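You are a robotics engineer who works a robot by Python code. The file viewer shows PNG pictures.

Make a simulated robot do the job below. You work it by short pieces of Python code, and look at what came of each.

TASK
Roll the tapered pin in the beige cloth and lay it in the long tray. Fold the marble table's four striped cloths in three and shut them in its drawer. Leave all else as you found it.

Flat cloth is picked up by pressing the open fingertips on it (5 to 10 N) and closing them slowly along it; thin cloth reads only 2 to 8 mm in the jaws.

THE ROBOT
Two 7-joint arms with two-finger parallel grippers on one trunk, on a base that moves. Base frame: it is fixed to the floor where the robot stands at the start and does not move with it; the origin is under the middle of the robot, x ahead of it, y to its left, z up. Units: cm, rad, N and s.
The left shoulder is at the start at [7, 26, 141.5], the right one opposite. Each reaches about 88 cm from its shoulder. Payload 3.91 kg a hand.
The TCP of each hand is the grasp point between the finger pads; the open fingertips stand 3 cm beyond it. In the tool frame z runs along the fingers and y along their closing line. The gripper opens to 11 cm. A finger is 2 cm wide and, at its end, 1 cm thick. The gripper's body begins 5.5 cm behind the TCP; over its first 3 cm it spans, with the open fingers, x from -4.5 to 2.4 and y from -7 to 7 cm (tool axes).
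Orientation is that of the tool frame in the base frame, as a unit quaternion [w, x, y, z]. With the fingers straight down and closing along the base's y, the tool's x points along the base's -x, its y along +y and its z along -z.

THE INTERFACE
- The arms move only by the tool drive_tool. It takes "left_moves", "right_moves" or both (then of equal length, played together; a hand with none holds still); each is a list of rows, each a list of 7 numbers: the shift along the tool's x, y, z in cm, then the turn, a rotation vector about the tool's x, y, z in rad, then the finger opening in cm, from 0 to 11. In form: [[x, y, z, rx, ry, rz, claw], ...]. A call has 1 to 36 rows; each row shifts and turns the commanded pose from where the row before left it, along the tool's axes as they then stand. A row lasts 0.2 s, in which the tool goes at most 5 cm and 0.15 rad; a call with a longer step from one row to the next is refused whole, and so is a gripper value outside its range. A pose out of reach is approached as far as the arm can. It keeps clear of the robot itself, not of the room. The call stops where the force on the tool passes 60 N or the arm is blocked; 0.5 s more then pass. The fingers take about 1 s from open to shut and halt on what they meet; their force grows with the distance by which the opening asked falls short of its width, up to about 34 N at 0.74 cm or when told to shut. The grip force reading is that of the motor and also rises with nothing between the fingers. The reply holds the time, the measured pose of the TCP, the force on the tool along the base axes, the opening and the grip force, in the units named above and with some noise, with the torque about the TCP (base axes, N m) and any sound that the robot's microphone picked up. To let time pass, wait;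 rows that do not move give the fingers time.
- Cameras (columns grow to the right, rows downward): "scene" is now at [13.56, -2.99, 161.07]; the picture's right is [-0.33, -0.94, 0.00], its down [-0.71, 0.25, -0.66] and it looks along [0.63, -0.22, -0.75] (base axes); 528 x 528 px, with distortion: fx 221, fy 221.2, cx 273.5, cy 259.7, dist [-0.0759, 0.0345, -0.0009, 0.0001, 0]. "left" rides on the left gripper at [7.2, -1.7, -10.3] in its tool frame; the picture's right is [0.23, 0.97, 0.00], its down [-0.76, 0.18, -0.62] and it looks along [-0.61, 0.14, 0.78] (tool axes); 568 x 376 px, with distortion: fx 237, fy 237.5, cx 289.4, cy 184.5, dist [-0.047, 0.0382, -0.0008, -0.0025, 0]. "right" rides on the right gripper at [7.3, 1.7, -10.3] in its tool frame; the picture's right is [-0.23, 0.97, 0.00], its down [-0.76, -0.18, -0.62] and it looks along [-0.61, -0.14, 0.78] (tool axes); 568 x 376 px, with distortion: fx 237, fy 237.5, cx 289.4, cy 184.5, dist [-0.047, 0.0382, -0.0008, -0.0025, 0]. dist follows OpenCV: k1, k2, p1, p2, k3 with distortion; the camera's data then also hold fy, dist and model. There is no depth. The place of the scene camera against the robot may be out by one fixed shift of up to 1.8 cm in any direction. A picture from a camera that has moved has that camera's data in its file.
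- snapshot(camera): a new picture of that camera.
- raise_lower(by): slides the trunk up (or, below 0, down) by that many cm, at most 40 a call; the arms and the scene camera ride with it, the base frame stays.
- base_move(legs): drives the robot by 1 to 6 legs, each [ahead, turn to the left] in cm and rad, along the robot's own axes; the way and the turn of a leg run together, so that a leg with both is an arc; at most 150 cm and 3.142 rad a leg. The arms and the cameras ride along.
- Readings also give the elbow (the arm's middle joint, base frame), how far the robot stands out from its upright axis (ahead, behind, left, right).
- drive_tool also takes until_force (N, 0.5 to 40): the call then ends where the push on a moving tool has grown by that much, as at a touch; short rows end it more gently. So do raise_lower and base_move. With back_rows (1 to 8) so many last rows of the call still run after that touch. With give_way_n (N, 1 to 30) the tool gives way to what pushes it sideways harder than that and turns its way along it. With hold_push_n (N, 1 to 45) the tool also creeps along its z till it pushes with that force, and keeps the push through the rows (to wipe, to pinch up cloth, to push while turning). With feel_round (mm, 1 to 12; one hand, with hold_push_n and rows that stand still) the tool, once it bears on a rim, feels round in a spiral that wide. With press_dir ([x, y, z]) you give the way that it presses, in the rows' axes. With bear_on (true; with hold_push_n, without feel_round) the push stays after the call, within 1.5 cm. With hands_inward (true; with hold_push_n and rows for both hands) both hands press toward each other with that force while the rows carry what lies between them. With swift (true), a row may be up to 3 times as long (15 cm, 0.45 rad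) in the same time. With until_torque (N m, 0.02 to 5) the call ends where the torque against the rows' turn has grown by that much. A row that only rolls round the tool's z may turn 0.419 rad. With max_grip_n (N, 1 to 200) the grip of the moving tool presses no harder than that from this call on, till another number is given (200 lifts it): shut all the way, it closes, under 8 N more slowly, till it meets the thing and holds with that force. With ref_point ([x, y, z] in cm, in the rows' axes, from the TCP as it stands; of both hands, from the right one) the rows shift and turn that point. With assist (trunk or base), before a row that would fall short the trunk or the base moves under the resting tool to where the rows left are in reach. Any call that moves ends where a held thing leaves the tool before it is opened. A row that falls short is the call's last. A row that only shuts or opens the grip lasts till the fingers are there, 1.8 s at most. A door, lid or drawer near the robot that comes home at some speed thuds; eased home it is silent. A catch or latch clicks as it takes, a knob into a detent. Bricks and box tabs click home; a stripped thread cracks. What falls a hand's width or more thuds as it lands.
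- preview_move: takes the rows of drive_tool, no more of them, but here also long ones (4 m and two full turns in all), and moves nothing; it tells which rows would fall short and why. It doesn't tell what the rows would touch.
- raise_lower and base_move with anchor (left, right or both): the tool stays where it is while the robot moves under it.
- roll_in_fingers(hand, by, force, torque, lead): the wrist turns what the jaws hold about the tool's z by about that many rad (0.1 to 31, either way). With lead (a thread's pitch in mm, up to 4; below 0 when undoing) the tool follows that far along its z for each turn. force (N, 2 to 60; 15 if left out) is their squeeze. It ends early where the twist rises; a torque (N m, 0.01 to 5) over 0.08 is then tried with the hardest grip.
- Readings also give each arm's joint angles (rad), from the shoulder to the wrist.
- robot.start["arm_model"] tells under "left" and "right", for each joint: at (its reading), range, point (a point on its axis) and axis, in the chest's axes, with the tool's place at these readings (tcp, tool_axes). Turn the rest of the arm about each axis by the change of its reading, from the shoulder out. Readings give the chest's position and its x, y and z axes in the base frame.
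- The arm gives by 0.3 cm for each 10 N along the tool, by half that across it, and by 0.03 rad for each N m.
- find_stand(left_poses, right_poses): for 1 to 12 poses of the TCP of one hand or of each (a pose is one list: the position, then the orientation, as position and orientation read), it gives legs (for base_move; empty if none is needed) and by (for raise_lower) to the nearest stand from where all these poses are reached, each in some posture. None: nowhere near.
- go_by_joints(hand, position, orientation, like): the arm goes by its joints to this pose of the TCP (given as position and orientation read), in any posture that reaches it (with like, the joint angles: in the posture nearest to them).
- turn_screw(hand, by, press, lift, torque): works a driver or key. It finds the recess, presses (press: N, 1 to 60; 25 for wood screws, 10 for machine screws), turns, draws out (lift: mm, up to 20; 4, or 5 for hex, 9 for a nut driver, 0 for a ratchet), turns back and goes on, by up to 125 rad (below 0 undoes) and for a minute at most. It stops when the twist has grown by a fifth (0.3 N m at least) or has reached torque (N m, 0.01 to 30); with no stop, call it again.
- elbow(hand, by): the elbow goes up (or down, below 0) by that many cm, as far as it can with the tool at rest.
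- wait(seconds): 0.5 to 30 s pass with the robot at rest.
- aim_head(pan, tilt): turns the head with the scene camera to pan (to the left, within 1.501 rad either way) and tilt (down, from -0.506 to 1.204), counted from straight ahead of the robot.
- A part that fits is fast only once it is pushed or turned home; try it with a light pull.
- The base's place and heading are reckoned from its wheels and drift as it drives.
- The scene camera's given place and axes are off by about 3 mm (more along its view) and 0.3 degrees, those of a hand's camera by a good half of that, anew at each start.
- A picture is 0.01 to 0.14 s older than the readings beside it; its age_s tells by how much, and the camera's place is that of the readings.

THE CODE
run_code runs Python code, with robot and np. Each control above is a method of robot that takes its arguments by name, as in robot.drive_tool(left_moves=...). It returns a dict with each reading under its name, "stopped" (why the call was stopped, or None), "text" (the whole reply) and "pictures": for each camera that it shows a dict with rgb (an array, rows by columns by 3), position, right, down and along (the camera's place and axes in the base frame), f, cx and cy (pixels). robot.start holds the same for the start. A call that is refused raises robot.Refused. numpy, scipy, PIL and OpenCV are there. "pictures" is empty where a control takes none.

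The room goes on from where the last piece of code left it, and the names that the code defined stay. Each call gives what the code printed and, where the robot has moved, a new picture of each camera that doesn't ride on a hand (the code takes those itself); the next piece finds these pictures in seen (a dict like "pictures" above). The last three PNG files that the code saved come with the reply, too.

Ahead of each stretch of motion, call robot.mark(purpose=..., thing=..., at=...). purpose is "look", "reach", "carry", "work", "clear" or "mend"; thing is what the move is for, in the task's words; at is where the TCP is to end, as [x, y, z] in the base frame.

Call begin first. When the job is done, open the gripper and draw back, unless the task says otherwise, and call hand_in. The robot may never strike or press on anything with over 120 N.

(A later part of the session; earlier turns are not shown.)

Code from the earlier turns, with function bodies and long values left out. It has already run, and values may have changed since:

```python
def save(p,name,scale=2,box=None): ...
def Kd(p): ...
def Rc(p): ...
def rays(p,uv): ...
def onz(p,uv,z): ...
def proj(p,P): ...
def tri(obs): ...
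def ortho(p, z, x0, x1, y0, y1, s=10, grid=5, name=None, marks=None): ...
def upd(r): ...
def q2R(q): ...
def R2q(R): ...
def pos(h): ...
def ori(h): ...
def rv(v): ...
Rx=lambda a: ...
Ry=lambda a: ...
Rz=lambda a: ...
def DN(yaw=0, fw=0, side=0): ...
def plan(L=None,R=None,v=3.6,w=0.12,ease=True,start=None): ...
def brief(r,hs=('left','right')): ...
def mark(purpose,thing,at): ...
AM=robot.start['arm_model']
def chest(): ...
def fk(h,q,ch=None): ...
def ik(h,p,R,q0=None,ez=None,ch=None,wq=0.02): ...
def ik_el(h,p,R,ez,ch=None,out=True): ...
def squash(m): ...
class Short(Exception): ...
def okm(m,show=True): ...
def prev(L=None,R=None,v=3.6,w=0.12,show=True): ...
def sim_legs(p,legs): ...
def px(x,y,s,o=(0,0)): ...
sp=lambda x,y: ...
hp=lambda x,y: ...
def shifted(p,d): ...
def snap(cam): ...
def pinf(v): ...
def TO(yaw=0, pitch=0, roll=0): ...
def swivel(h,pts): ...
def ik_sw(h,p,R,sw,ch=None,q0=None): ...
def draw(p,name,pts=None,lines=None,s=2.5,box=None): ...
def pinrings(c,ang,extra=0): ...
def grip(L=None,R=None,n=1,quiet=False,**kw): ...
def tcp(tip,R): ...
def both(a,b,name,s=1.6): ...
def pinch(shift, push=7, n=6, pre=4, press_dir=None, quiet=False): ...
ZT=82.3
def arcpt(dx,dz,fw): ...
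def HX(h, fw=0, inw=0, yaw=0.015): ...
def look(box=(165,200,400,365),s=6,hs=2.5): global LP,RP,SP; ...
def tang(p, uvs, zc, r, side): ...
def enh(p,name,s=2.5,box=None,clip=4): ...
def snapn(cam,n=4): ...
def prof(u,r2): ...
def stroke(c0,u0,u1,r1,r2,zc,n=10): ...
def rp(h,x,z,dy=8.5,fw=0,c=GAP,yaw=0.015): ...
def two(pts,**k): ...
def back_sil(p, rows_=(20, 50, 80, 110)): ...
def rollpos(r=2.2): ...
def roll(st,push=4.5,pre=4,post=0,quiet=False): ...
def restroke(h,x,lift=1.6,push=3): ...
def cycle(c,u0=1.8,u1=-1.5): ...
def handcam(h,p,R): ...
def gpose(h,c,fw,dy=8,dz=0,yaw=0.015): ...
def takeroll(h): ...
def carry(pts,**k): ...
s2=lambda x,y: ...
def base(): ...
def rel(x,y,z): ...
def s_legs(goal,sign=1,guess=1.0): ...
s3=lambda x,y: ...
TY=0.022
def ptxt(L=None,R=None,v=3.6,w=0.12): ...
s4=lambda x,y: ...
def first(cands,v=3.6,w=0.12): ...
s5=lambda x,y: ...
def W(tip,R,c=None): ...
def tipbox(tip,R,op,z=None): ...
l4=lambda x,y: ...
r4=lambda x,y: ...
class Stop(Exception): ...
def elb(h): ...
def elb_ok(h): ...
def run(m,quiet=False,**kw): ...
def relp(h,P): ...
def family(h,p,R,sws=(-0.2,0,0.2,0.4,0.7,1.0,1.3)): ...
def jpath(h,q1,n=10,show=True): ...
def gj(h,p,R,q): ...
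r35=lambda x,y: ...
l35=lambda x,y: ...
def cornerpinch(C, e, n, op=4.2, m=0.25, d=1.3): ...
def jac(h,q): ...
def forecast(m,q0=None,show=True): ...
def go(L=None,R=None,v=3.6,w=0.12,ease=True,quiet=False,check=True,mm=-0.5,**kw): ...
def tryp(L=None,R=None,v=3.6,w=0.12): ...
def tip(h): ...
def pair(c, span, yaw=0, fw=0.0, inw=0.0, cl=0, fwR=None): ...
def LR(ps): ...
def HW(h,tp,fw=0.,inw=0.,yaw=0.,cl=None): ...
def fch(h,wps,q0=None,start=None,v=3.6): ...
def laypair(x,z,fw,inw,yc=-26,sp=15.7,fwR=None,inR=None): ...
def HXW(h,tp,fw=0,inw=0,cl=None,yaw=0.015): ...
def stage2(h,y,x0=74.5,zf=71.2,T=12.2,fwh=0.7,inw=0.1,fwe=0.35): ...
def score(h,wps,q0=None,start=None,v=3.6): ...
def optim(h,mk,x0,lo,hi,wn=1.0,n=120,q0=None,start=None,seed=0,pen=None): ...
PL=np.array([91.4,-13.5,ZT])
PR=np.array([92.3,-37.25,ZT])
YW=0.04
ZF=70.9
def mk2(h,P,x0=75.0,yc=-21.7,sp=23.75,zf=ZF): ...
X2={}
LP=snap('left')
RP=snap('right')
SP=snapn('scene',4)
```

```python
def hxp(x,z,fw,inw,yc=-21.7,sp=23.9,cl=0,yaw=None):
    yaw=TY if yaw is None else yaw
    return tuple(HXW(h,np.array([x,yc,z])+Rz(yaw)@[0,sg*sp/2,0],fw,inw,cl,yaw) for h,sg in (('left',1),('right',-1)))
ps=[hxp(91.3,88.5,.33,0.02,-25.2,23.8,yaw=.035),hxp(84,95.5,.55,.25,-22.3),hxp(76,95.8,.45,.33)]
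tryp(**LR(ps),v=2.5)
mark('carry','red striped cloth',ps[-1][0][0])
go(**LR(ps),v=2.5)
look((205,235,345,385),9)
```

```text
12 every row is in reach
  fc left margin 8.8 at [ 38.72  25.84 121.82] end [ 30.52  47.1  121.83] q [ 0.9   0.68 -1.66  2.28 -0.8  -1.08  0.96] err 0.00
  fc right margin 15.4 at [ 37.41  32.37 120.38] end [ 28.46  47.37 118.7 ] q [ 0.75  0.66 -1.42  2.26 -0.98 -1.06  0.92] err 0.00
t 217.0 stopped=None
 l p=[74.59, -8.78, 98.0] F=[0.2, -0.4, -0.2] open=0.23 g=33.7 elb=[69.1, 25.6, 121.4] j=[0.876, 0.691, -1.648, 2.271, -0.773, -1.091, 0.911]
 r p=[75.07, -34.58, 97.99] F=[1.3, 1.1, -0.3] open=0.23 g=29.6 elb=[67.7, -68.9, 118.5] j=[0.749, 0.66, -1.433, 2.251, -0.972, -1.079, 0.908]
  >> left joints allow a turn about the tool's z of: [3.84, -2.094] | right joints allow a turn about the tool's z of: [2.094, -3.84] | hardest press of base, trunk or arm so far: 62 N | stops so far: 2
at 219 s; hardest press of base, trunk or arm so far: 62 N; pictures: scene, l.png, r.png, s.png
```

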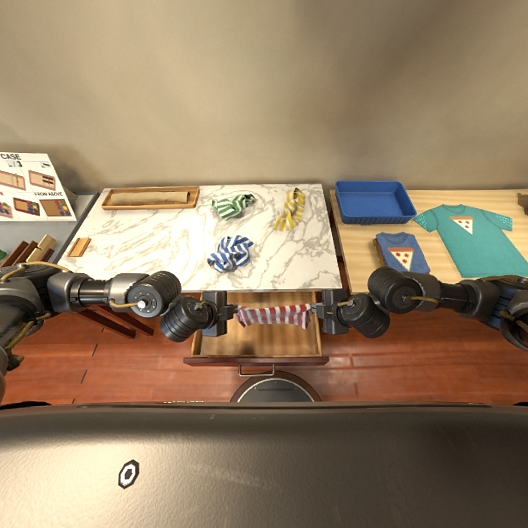

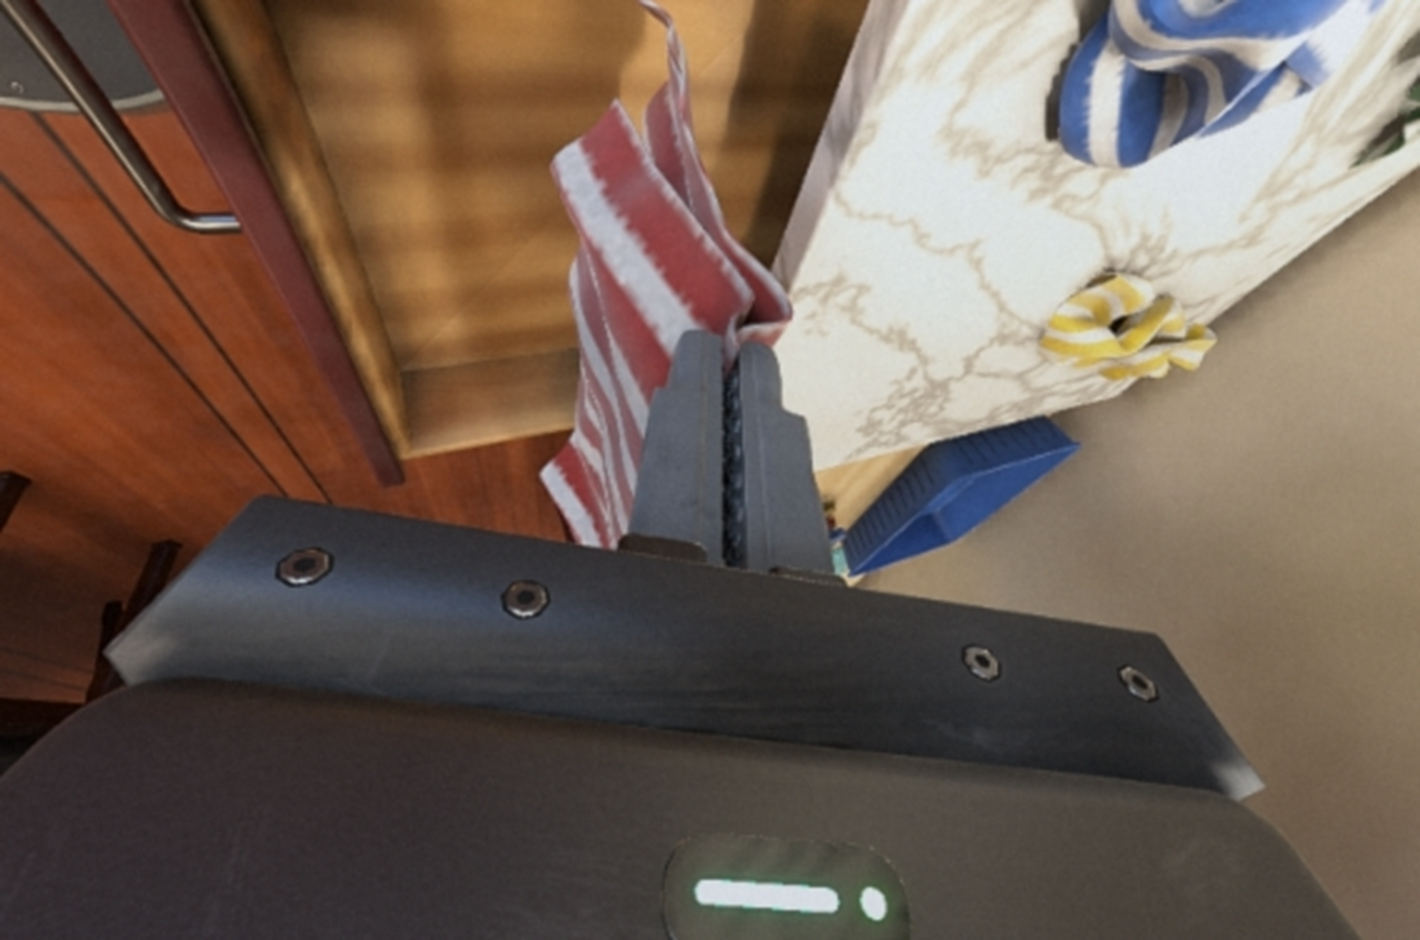

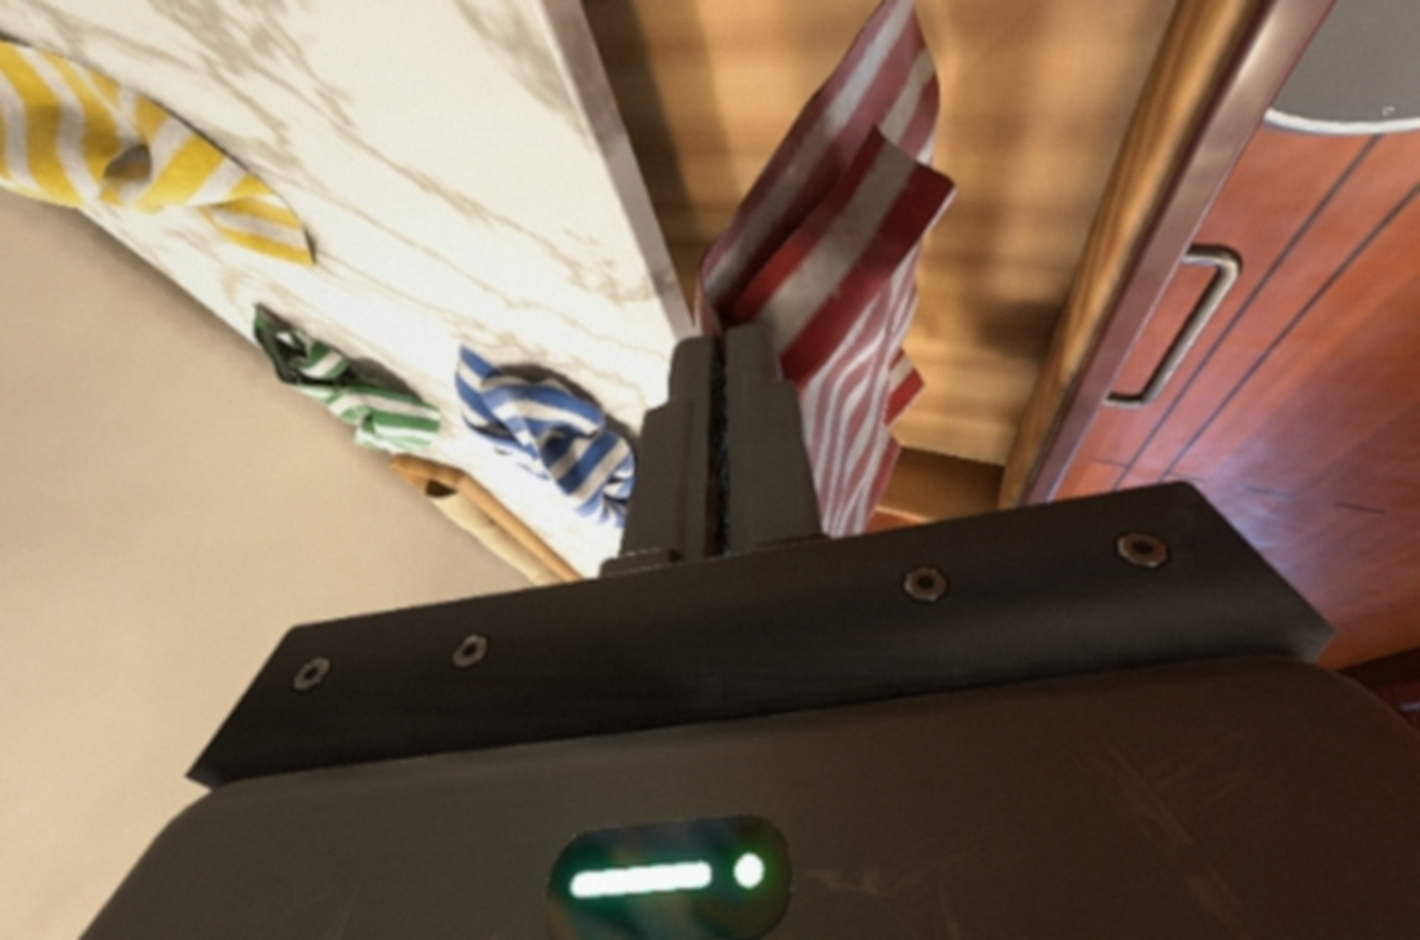

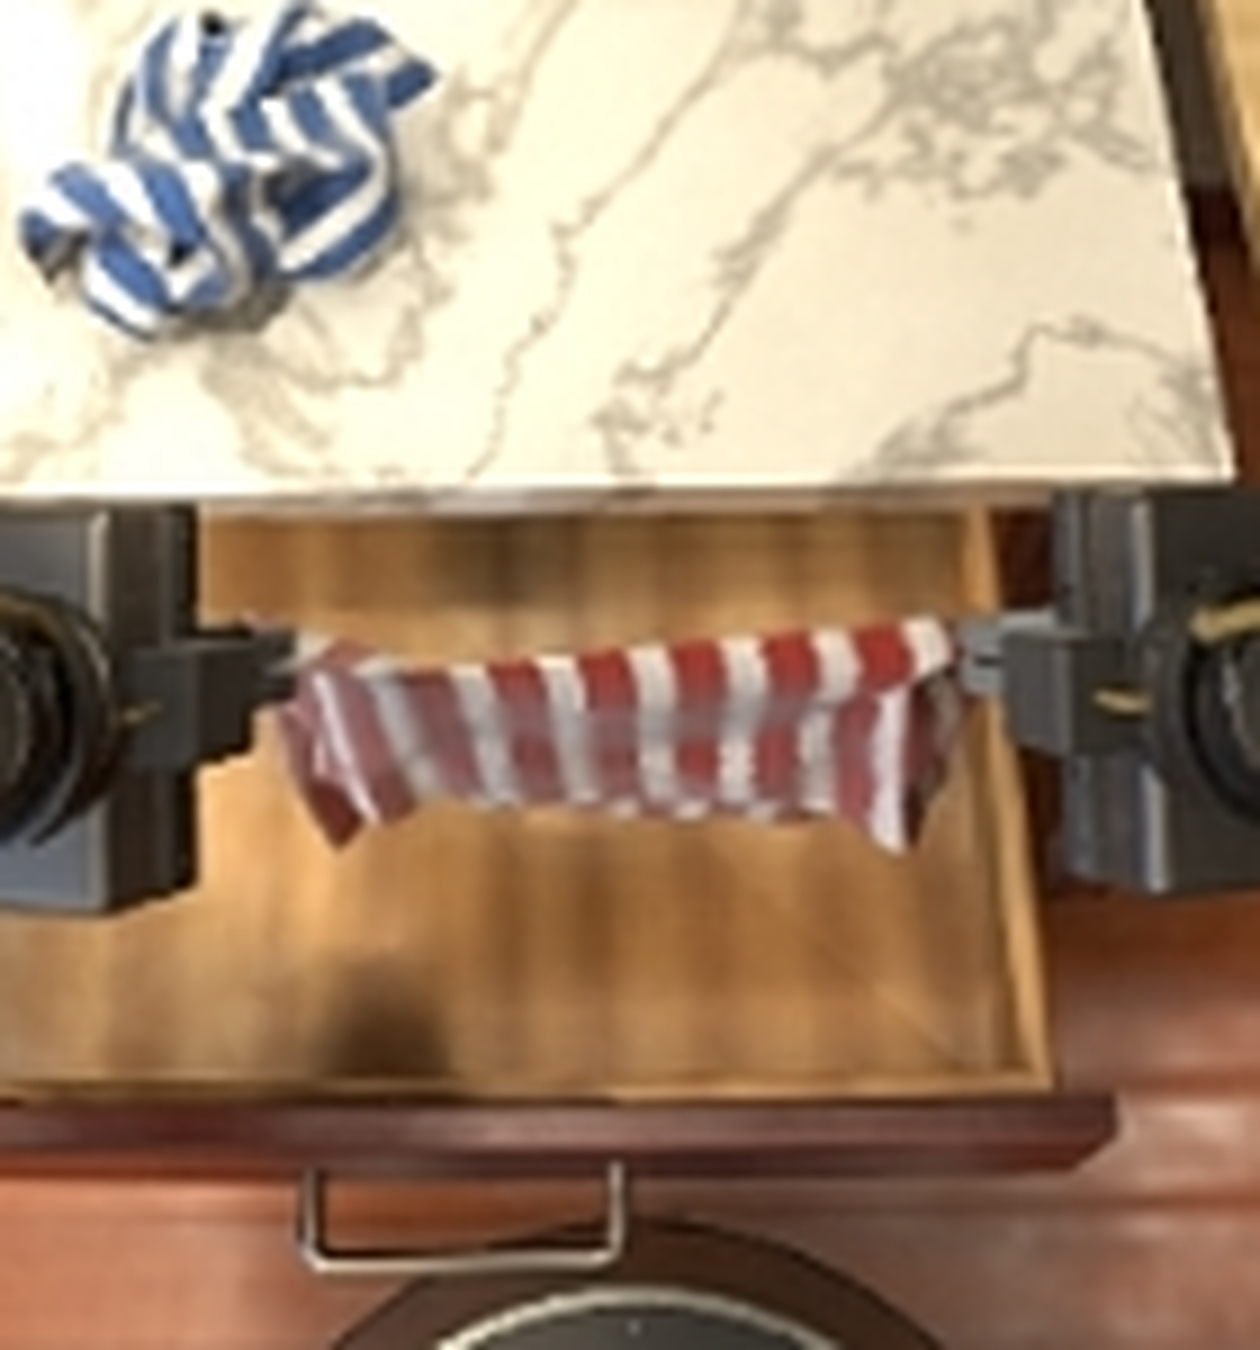

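```python
def mk3(h,x0=75.0,yc=-21.7,sp=23.9,zf=ZF,Ll=22.0):
    i=0 if h=='left' else 1
    def mk(x):
        return [hxp(x0-1.3,zf+Ll+.9,x[0],x[1],yc,sp)[i],hxp(x0+2,zf+Ll-1.5,x[2],x[3],yc,sp)[i],hxp(x0+10.8,zf+12.,x[4],x[5],yc,sp)[i],hxp(x0+.3,zf+.9,.18,0,yc,sp)[i]]
    return mk
for h in ('left','right'):
    X2[h],f=optim(h,mk3(h),[.3,0,.3,0,.3,0],[0,0,0,0,0,0],[1.,.5,1.,.5,.9,.4],wn=np.array([1,15,1,15,1,15]),n=200)
    print(f['Q'][::2].round(2));print(f['E'][::2].round(0).tolist())
print(AM['left']['range'])
```

```text
left x [0.35 0.   0.19 0.   0.31 0.  ] J 7.4 marg 8.0 err 0.01 lim 0.10
[[ 0.97  0.59 -1.74  2.29 -1.03 -1.13  1.27]
 [ 1.34  0.07 -2.26  2.25 -1.36 -0.96  2.29]
 [ 1.33  0.19 -2.14  2.04 -1.17 -0.69  1.85]
 [ 1.27  0.23 -2.14  1.77 -0.97 -0.66  1.52]
 [ 1.19  0.21 -2.19  1.56 -0.79 -0.66  1.32]
 [ 1.1   0.18 -2.22  1.43 -0.7  -0.61  1.24]
 [ 0.98  0.16 -2.27  1.39 -0.63 -0.64  1.22]]
[[34.0, 44.0, 122.0], [43.0, 26.0, 131.0], [43.0, 30.0, 131.0], [42.0, 32.0, 129.0], [41.0, 31.0, 126.0], [39.0, 30.0, 123.0], [37.0, 29.0, 119.0]]
right x [0.38 0.   0.08 0.   0.3  0.  ] J 7.3 marg 7.6 err 0.00 lim 0.12
[[ 0.83  0.57 -1.52  2.26 -1.21 -1.12  1.22]
 [ 1.35  0.02 -2.3   2.22 -1.35 -0.96  2.29]
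 [ 1.36  0.13 -2.19  2.09 -1.18 -0.7   1.93]
 [ 1.35  0.21 -2.14  1.87 -1.03 -0.51  1.61]
 [ 1.26  0.19 -2.19  1.63 -0.85 -0.58  1.37]
 [ 1.17  0.16 -2.24  1.47 -0.72 -0.59  1.25]
 [ 1.06  0.14 -2.28  1.38 -0.65 -0.58  1.22]
 [ 0.96  0.13 -2.31  1.37 -0.6  -0.63  1.22]]
[[32.0, 44.0, 119.0], [43.0, 25.0, 131.0], [43.0, 29.0, 132.0], [43.0, 32.0, 132.0], [42.0, 31.0, 128.0], [41.0, 30.0, 125.0], [39.0, 29.0, 121.0], [36.0, 29.0, 118.0]]
[[-1.15192, 2.96706], [-0.40143, 2.56563], [-2.56563, 2.56563], [0.03491, 2.51327], [-1.46608, 1.46608], [-2.00713, 2.00713], [-3.00197, 3.00197]]
at 219 s; hardest press of base, trunk or arm so far: 62 N; pictures: none, as the robot has not moved
```

```python
x0=75.0;Ll=22.0
ps=[hxp(x0-1.3,ZF+Ll+.9,.35,.1,sp=24.0),hxp(x0+2,ZF+Ll-1.5,.25,.05,sp=24.0),hxp(x0+10.8,ZF+12.,.3,0,sp=24.0),hxp(x0+.3,ZF+.9,.18,0,sp=24.0)]
tryp(**LR(ps),v=2,w=0.06)
mark('carry','red striped cloth',ps[0][0][0])
go(**LR(ps[:1]),v=1.5,w=0.06)
look((205,235,345,385),9)
```

```text
22 every row is in reach
  fc left margin 13.8 at [ 41.39  30.78 127.38] end [ 34.27  31.24 116.19] q [ 0.88  0.22 -2.13  1.39 -0.65 -0.71  1.09] err 0.01
  fc right margin 14.8 at [ 34.18  31.77 115.86] end [ 34.18  31.77 115.86] q [ 0.86  0.21 -2.09  1.37 -0.66 -0.71  1.03] err 0.01
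t 223.6 stopped=None
 l p=[72.46, -9.43, 96.62] F=[-0.2, -0.2, -0.1] open=0.23 g=33.7 elb=[80.2, 9.3, 127.1] j=[1.22, 0.213, -2.077, 2.232, -1.442, -0.977, 2.119]
 r p=[73.02, -34.07, 96.65] F=[1.5, 0.5, -0.1] open=0.23 g=29.7 elb=[79.7, -54.7, 126.0] j=[1.178, 0.25, -1.998, 2.217, -1.449, -0.984, 2.009]
  >> left joints allow a turn about the tool's z of: [5.061, -0.873] | right joints allow a turn about the tool's z of: [0.873, -5.061] | hardest press of base, trunk or arm so far: 62 N | stops so far: 2
at 224 s; hardest press of base, trunk or arm so far: 62 N; pictures: scene, l.png, r.png, s.png
```

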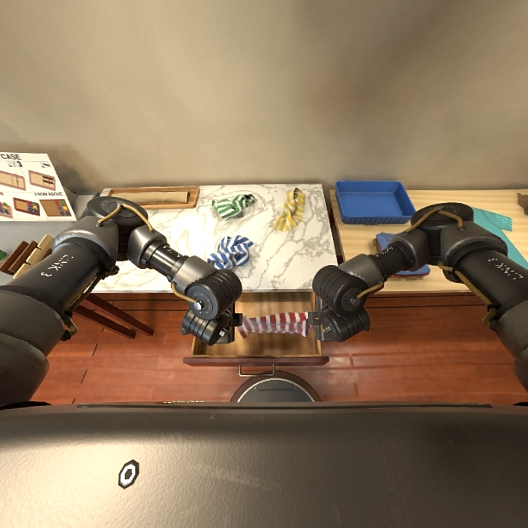

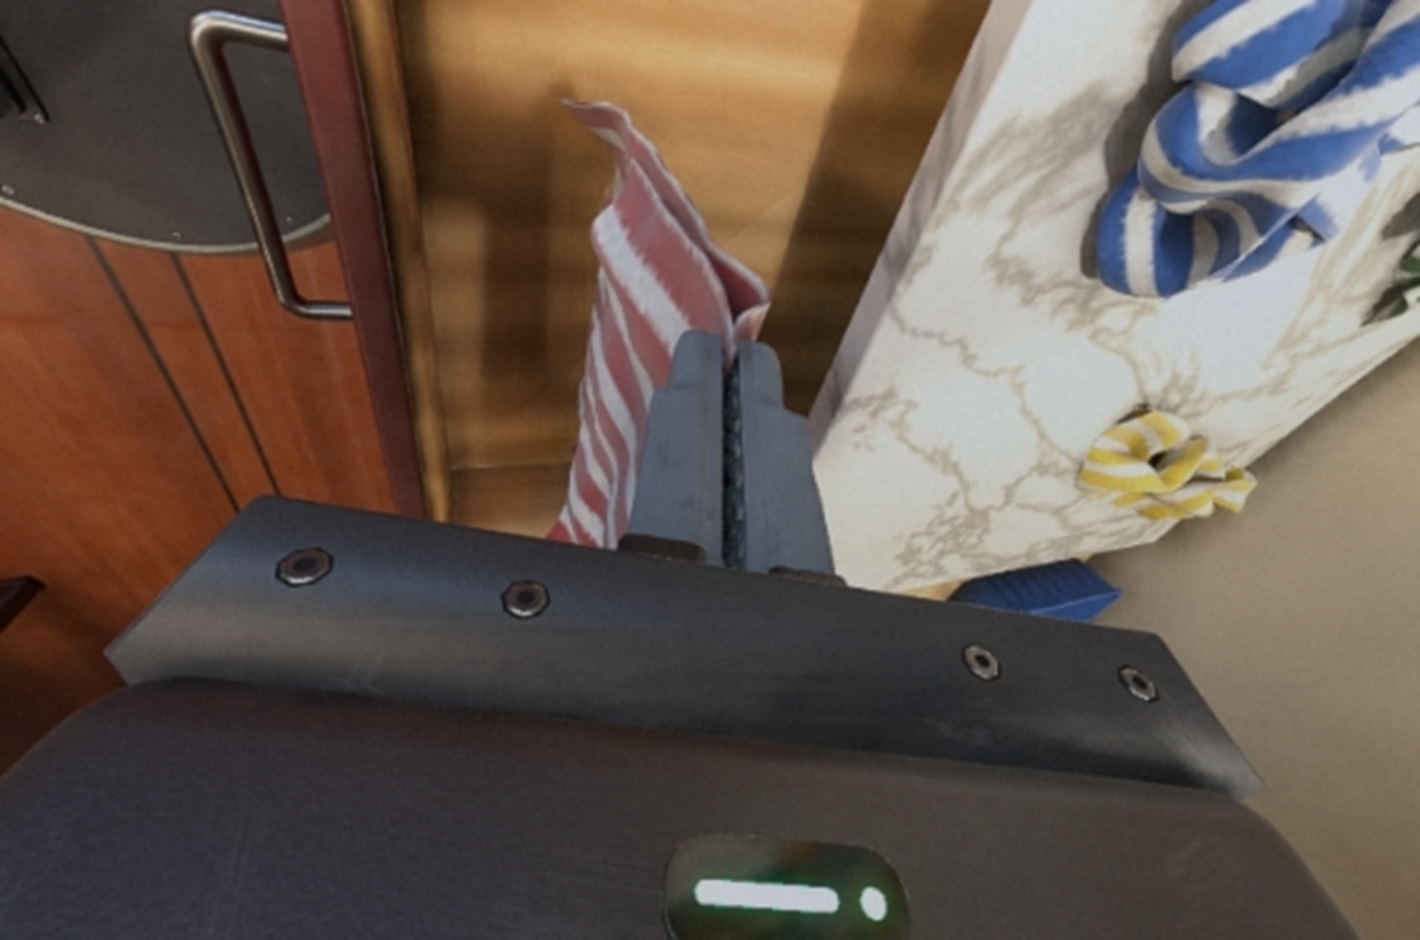

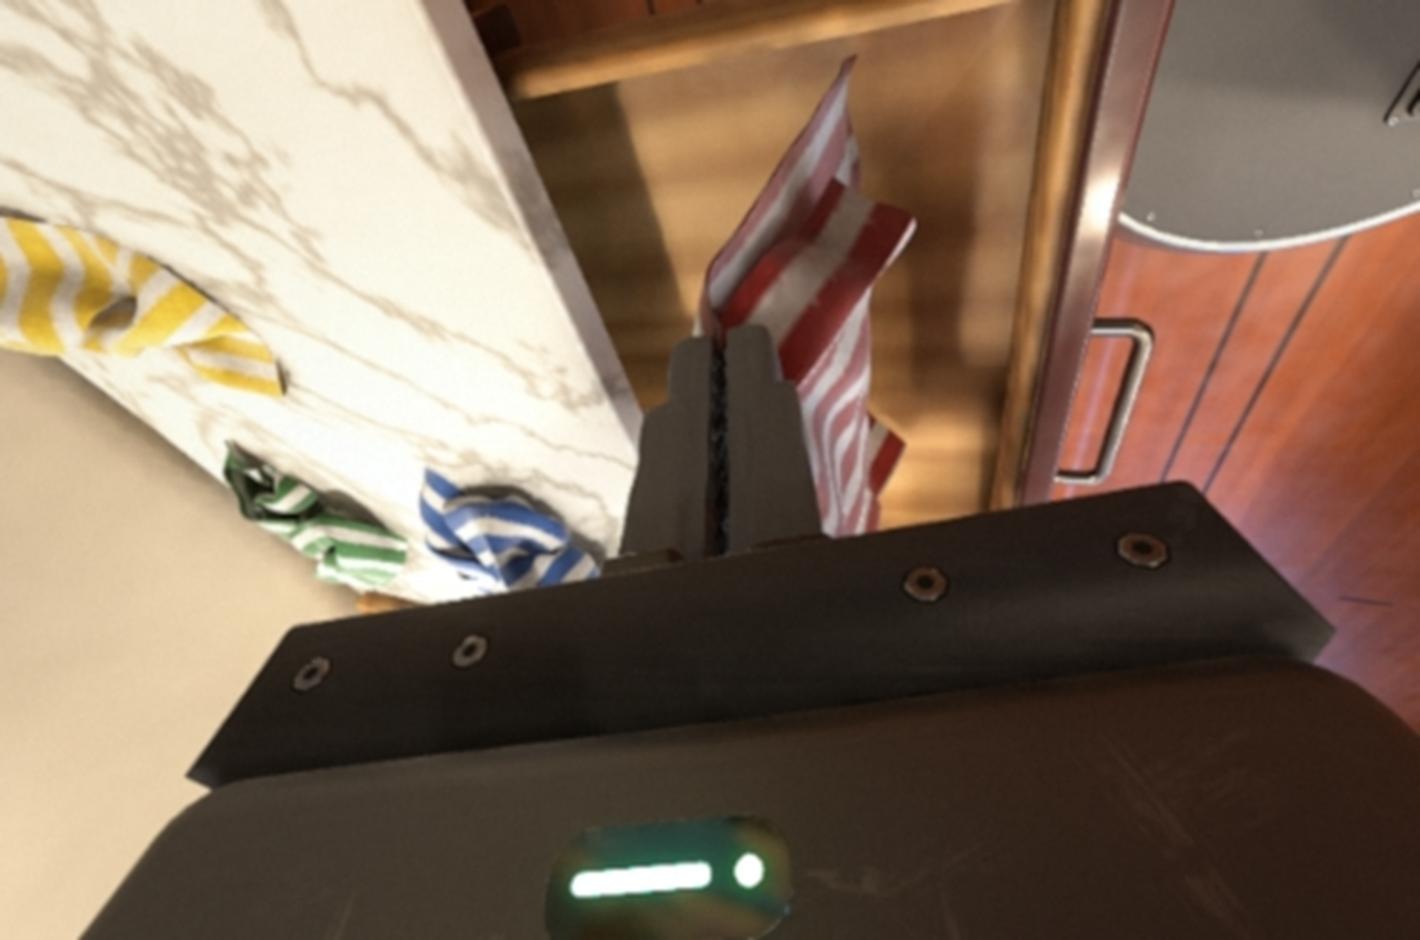

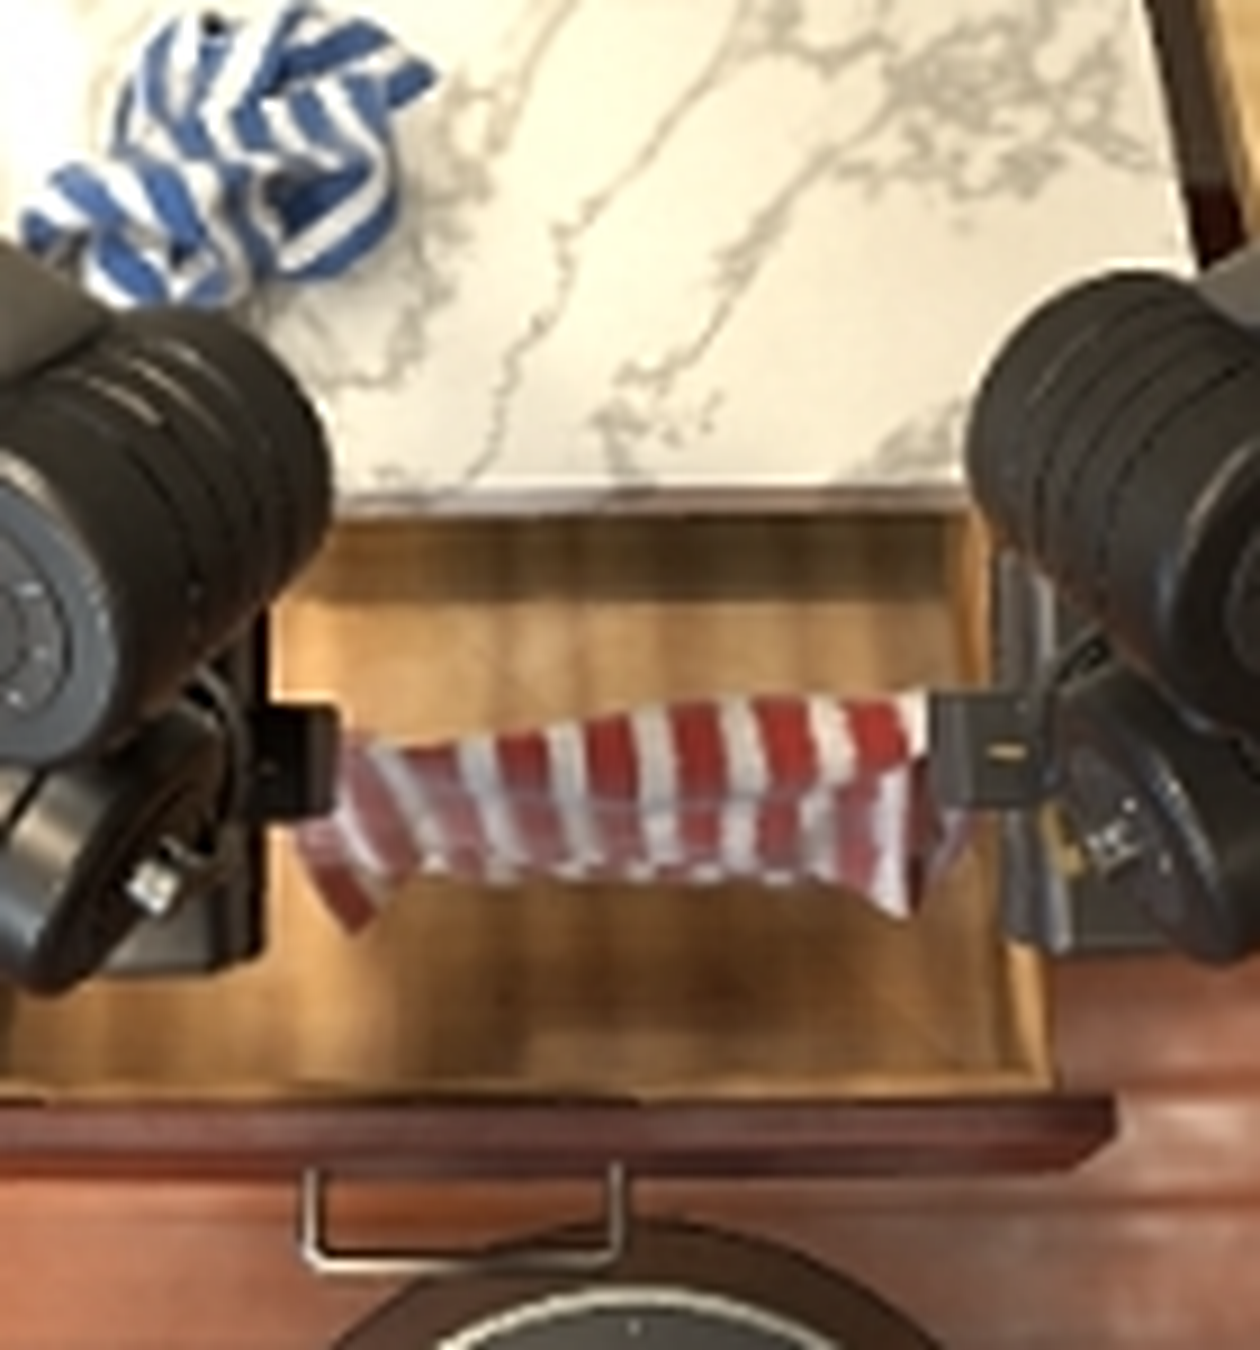

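```python
print(tri([(LP,hp(562,100)),(RP,hp(905,445))]));print(tri([(LP,hp(562,100)),(SP,px(357,935,9,(205,235)))]))
print(onz(RP,[hp(855,56)],71.8).round(1),onz(LP,[hp(562,100)],71.8).round(1))
mark('work','red striped cloth',ps[2][0][0])
go(**LR(ps[1:3]),v=1.8,w=0.06)
look((205,235,345,385),9)
```

```text
(array([ 72.27, -10.  ,  72.91]), [array([-1.5, -0.3]), array([-1.,  0.])])
(array([ 72.51, -10.21,  72.08]), [array([-0.6, -0.3]), array([ 0. , -0.2])])
[[ 74.5 -34.9  71.8]] [[ 72.6 -10.3  71.8]]
t 227.2 stopped=None
 l p=[84.58, -9.75, 85.72] F=[-0.1, 0.1, 0.0] open=0.23 g=34.2 elb=[78.3, 11.1, 123.9] j=[1.114, 0.262, -2.025, 1.553, -0.874, -0.714, 1.215]
 r p=[85.08, -33.68, 85.74] F=[0.6, 0.2, -0.1] open=0.23 g=30.2 elb=[78.2, -55.3, 123.2] j=[1.091, 0.267, -1.972, 1.532, -0.881, -0.716, 1.14]
  >> left joints allow a turn about the tool's z of: [4.538, -5.061] | right joints allow a turn about the tool's z of: [5.061, -4.538] | hardest press of base, trunk or arm so far: 62 N | stops so far: 2
at 227 s; hardest press of base, trunk or arm so far: 62 N; pictures: scene, l.png, r.png, s.png
```

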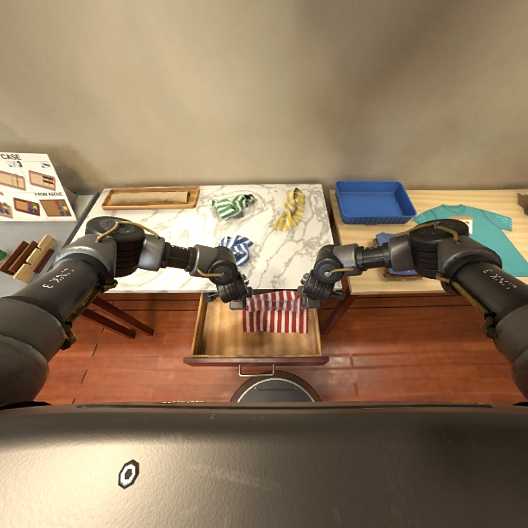

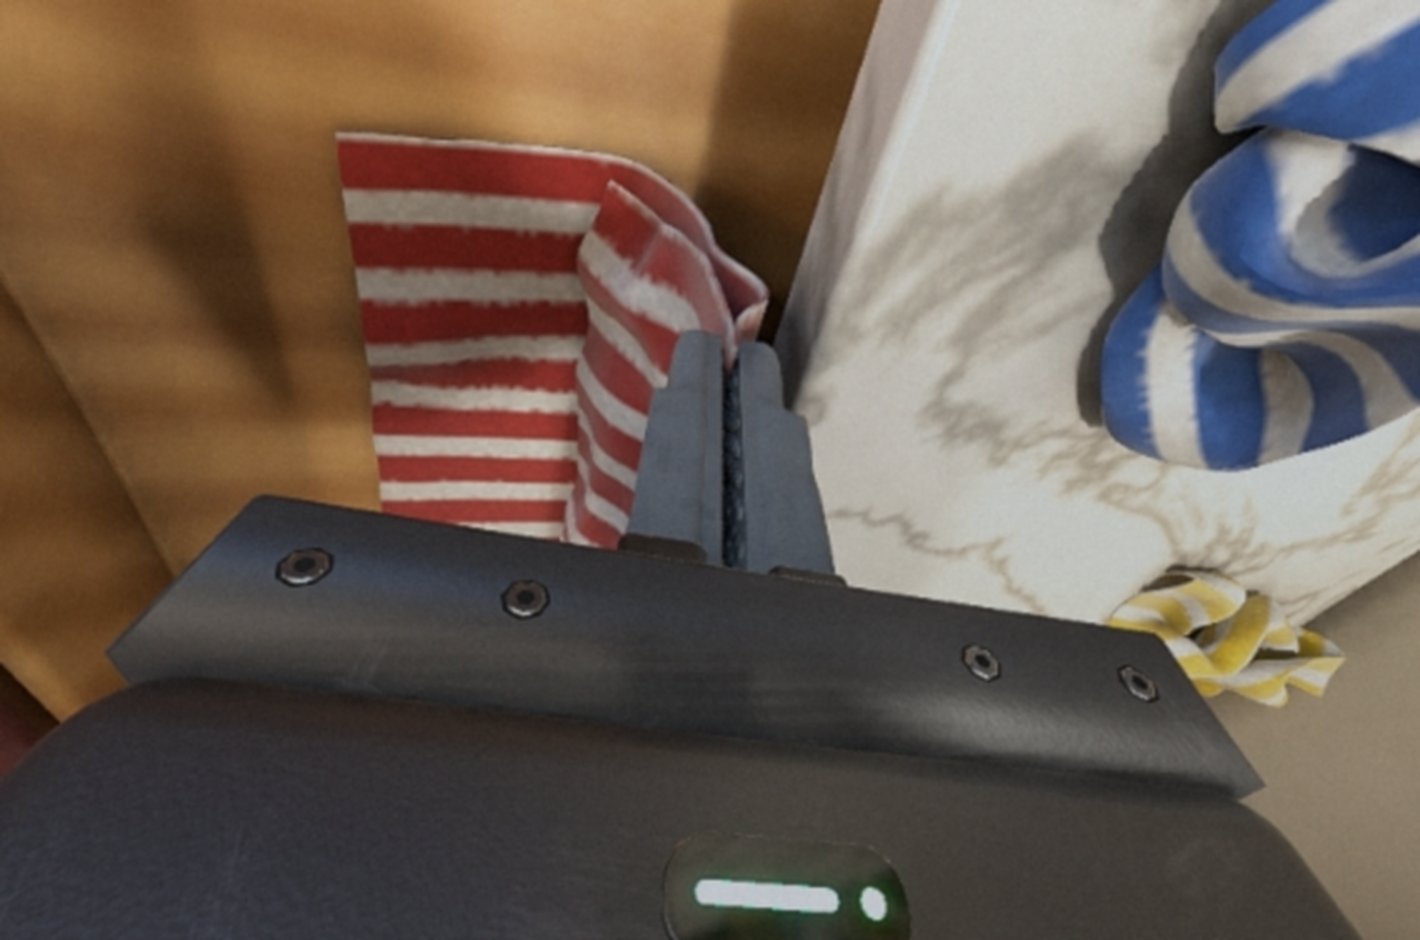

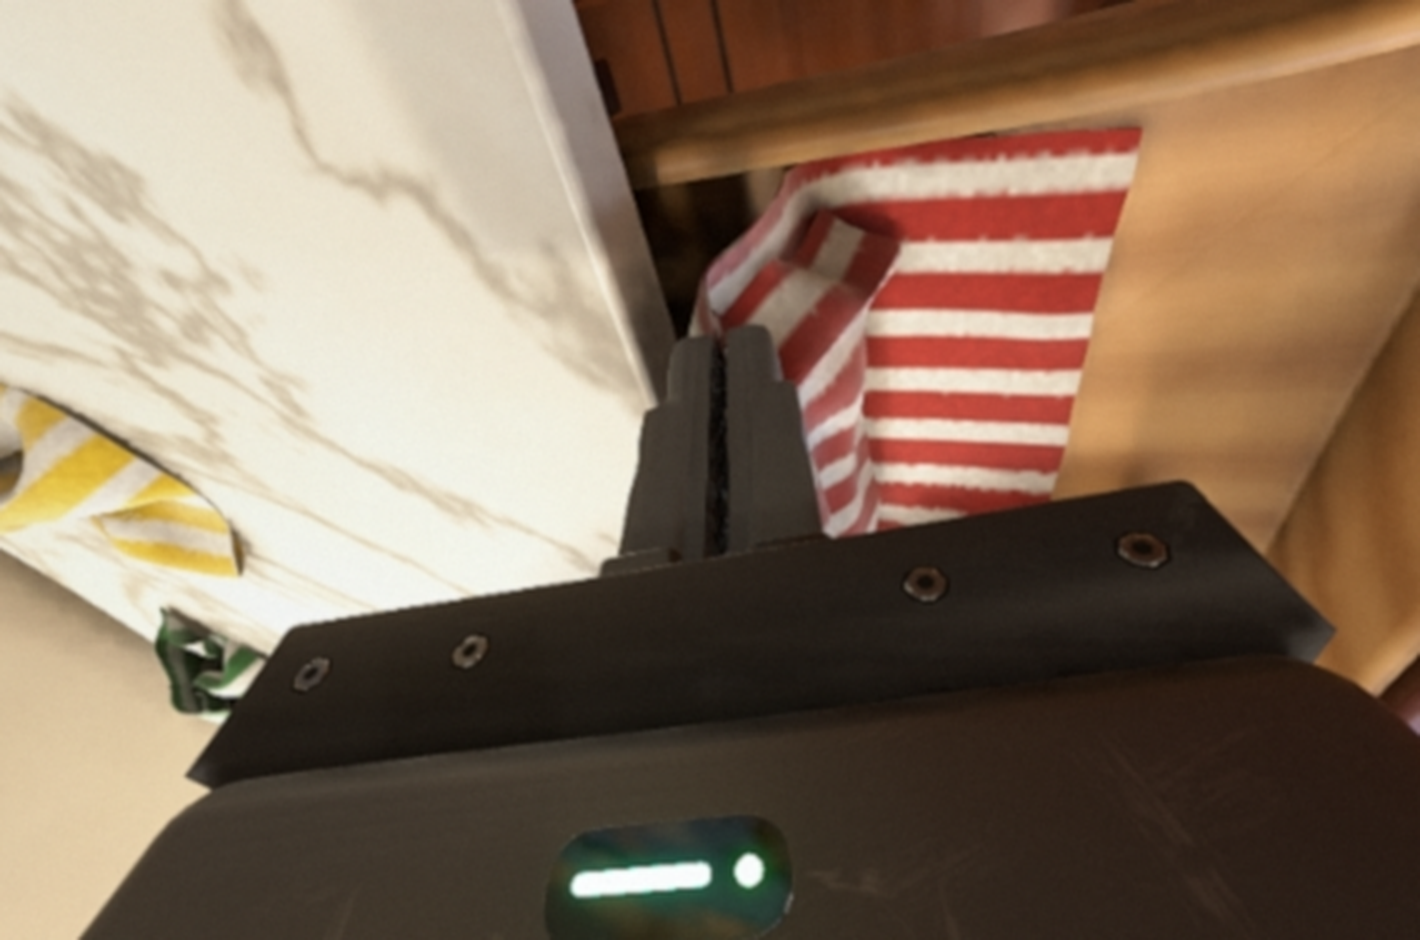

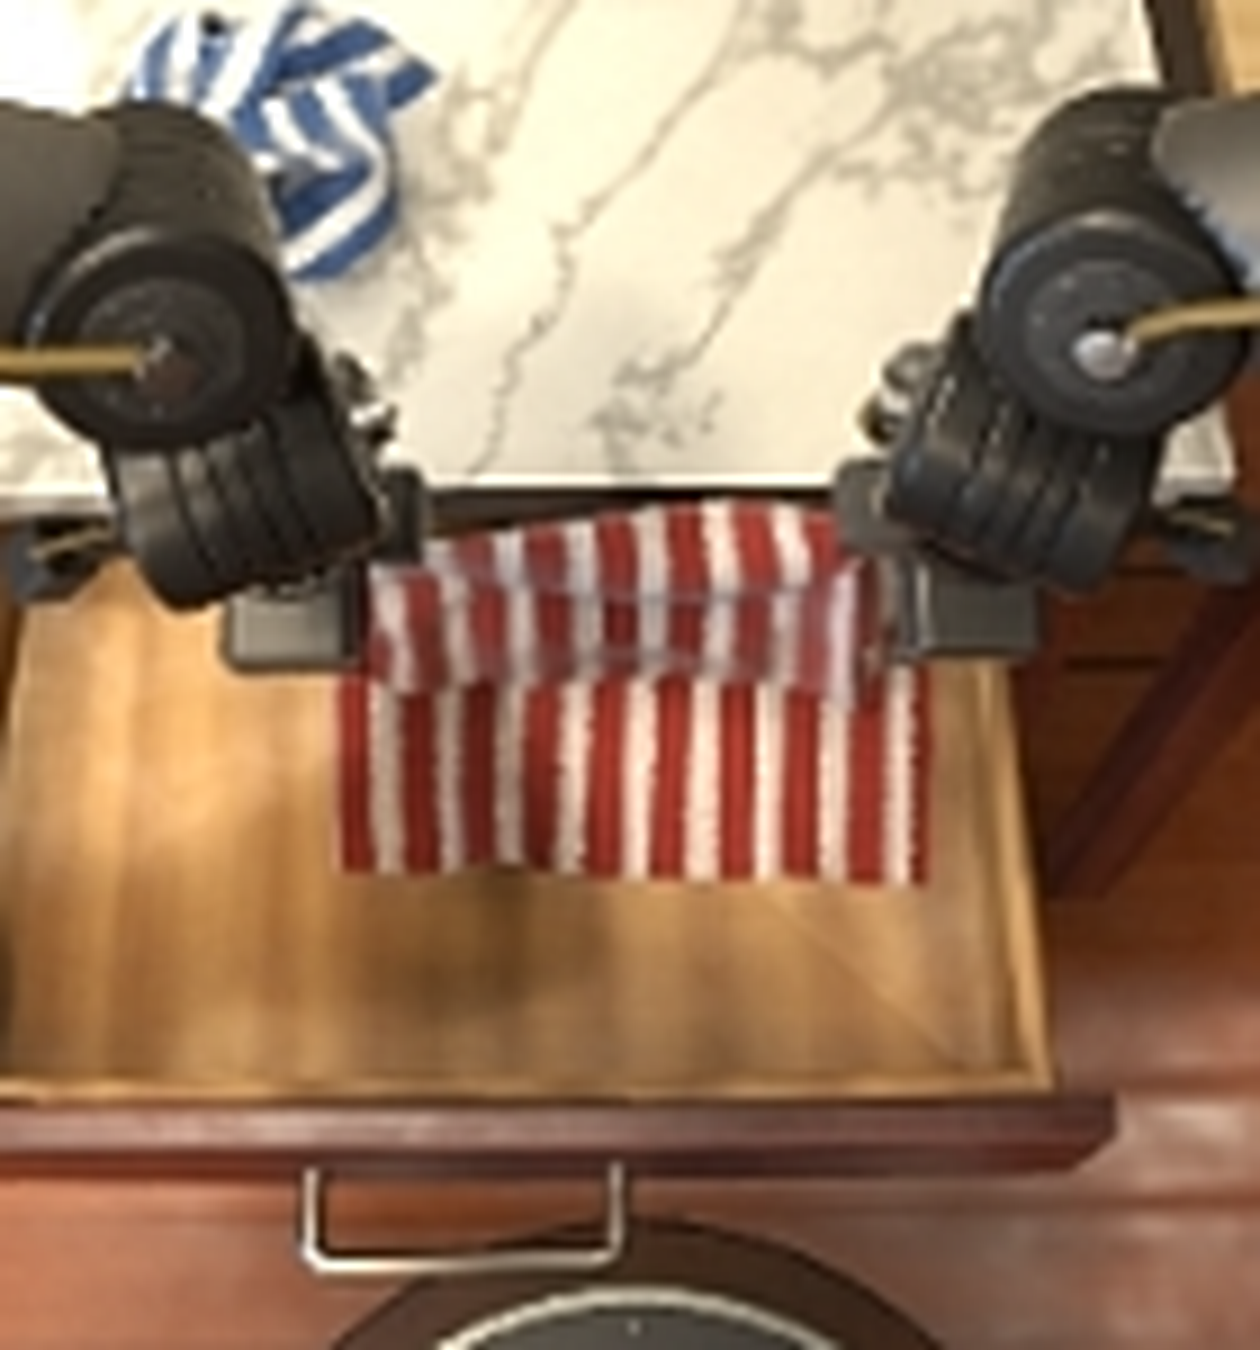

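```python
print(onz(LP,[hp(337,133),hp(380,500),hp(610,153)],ZF+.1).round(2),onz(RP,[hp(1142,128),hp(1055,490),hp(800,168)],ZF+.1).round(2))
print(tri([(LP,hp(337,133)),(SP,px(340,872,9,(205,235)))]),tri([(RP,hp(1142,128)),(SP,px(930,884,9,(205,235)))]))
print(tri([(RP,hp(901,243)),(SP,px(850,708,9,(205,235)))]),tri([(LP,hp(580,262)),(SP,px(425,692,9,(205,235)))]))
print(tip('left'),tip('right'))
```

```text
[[ 75.47  -8.98  71.  ]
 [ 75.16 -25.48  71.  ]
 [ 84.28  -7.97  71.  ]] [[ 74.92 -34.74  71.  ]
 [ 75.37 -18.74  71.  ]
 [ 86.19 -35.    71.  ]]
(array([75.45, -9.06, 70.77]), [array([0.4, 0.4]), array([-0.1,  0.1])]) (array([ 74.95, -34.99,  71.52]), [array([ 1.7, -1.8]), array([-0.3, -0.2])])
(array([ 82.56, -32.02,  72.02]), [array([-1.4,  1. ]), array([0.2, 0.3])]) (array([ 83.71, -12.4 ,  70.84]), [array([0.8, 0.5]), array([-0.1,  0.2])])
[85.46 -9.73 82.85] [ 85.95 -33.65  82.87]
at 227 s; hardest press of base, trunk or arm so far: 62 N; pictures: none, as the robot has not moved
```

```python
ps=[hxp(84.8,81.7,.3,0,sp=24.0,yaw=0.005),hxp(80,77,.25,0,sp=24.0,yaw=0.0)]
mark('work','red striped cloth',hxp(75,71.9,.18,0)[0][0])
go(**LR(ps),v=1.5,w=0.06)
look((205,235,345,385),9)
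```

```text
t 229.1 stopped=None
 l p=[79.28, -9.78, 79.96] F=[-0.2, -0.3, -0.1] open=0.23 g=34.3 elb=[75.9, 10.5, 119.9] j=[0.993, 0.246, -2.096, 1.496, -0.731, -0.745, 1.14]
 r p=[79.27, -33.73, 79.88] F=[0.8, 0.4, -0.1] open=0.23 g=29.6 elb=[75.4, -54.7, 118.8] j=[0.953, 0.248, -2.021, 1.478, -0.777, -0.771, 1.105]
  >> left joints allow a turn about the tool's z of: [4.363, -4.887] | right joints allow a turn about the tool's z of: [4.887, -4.538] | hardest press of base, trunk or arm so far: 62 N | stops so far: 2
at 229 s; hardest press of base, trunk or arm so far: 62 N; pictures: scene, l.png, r.png, s.png
```

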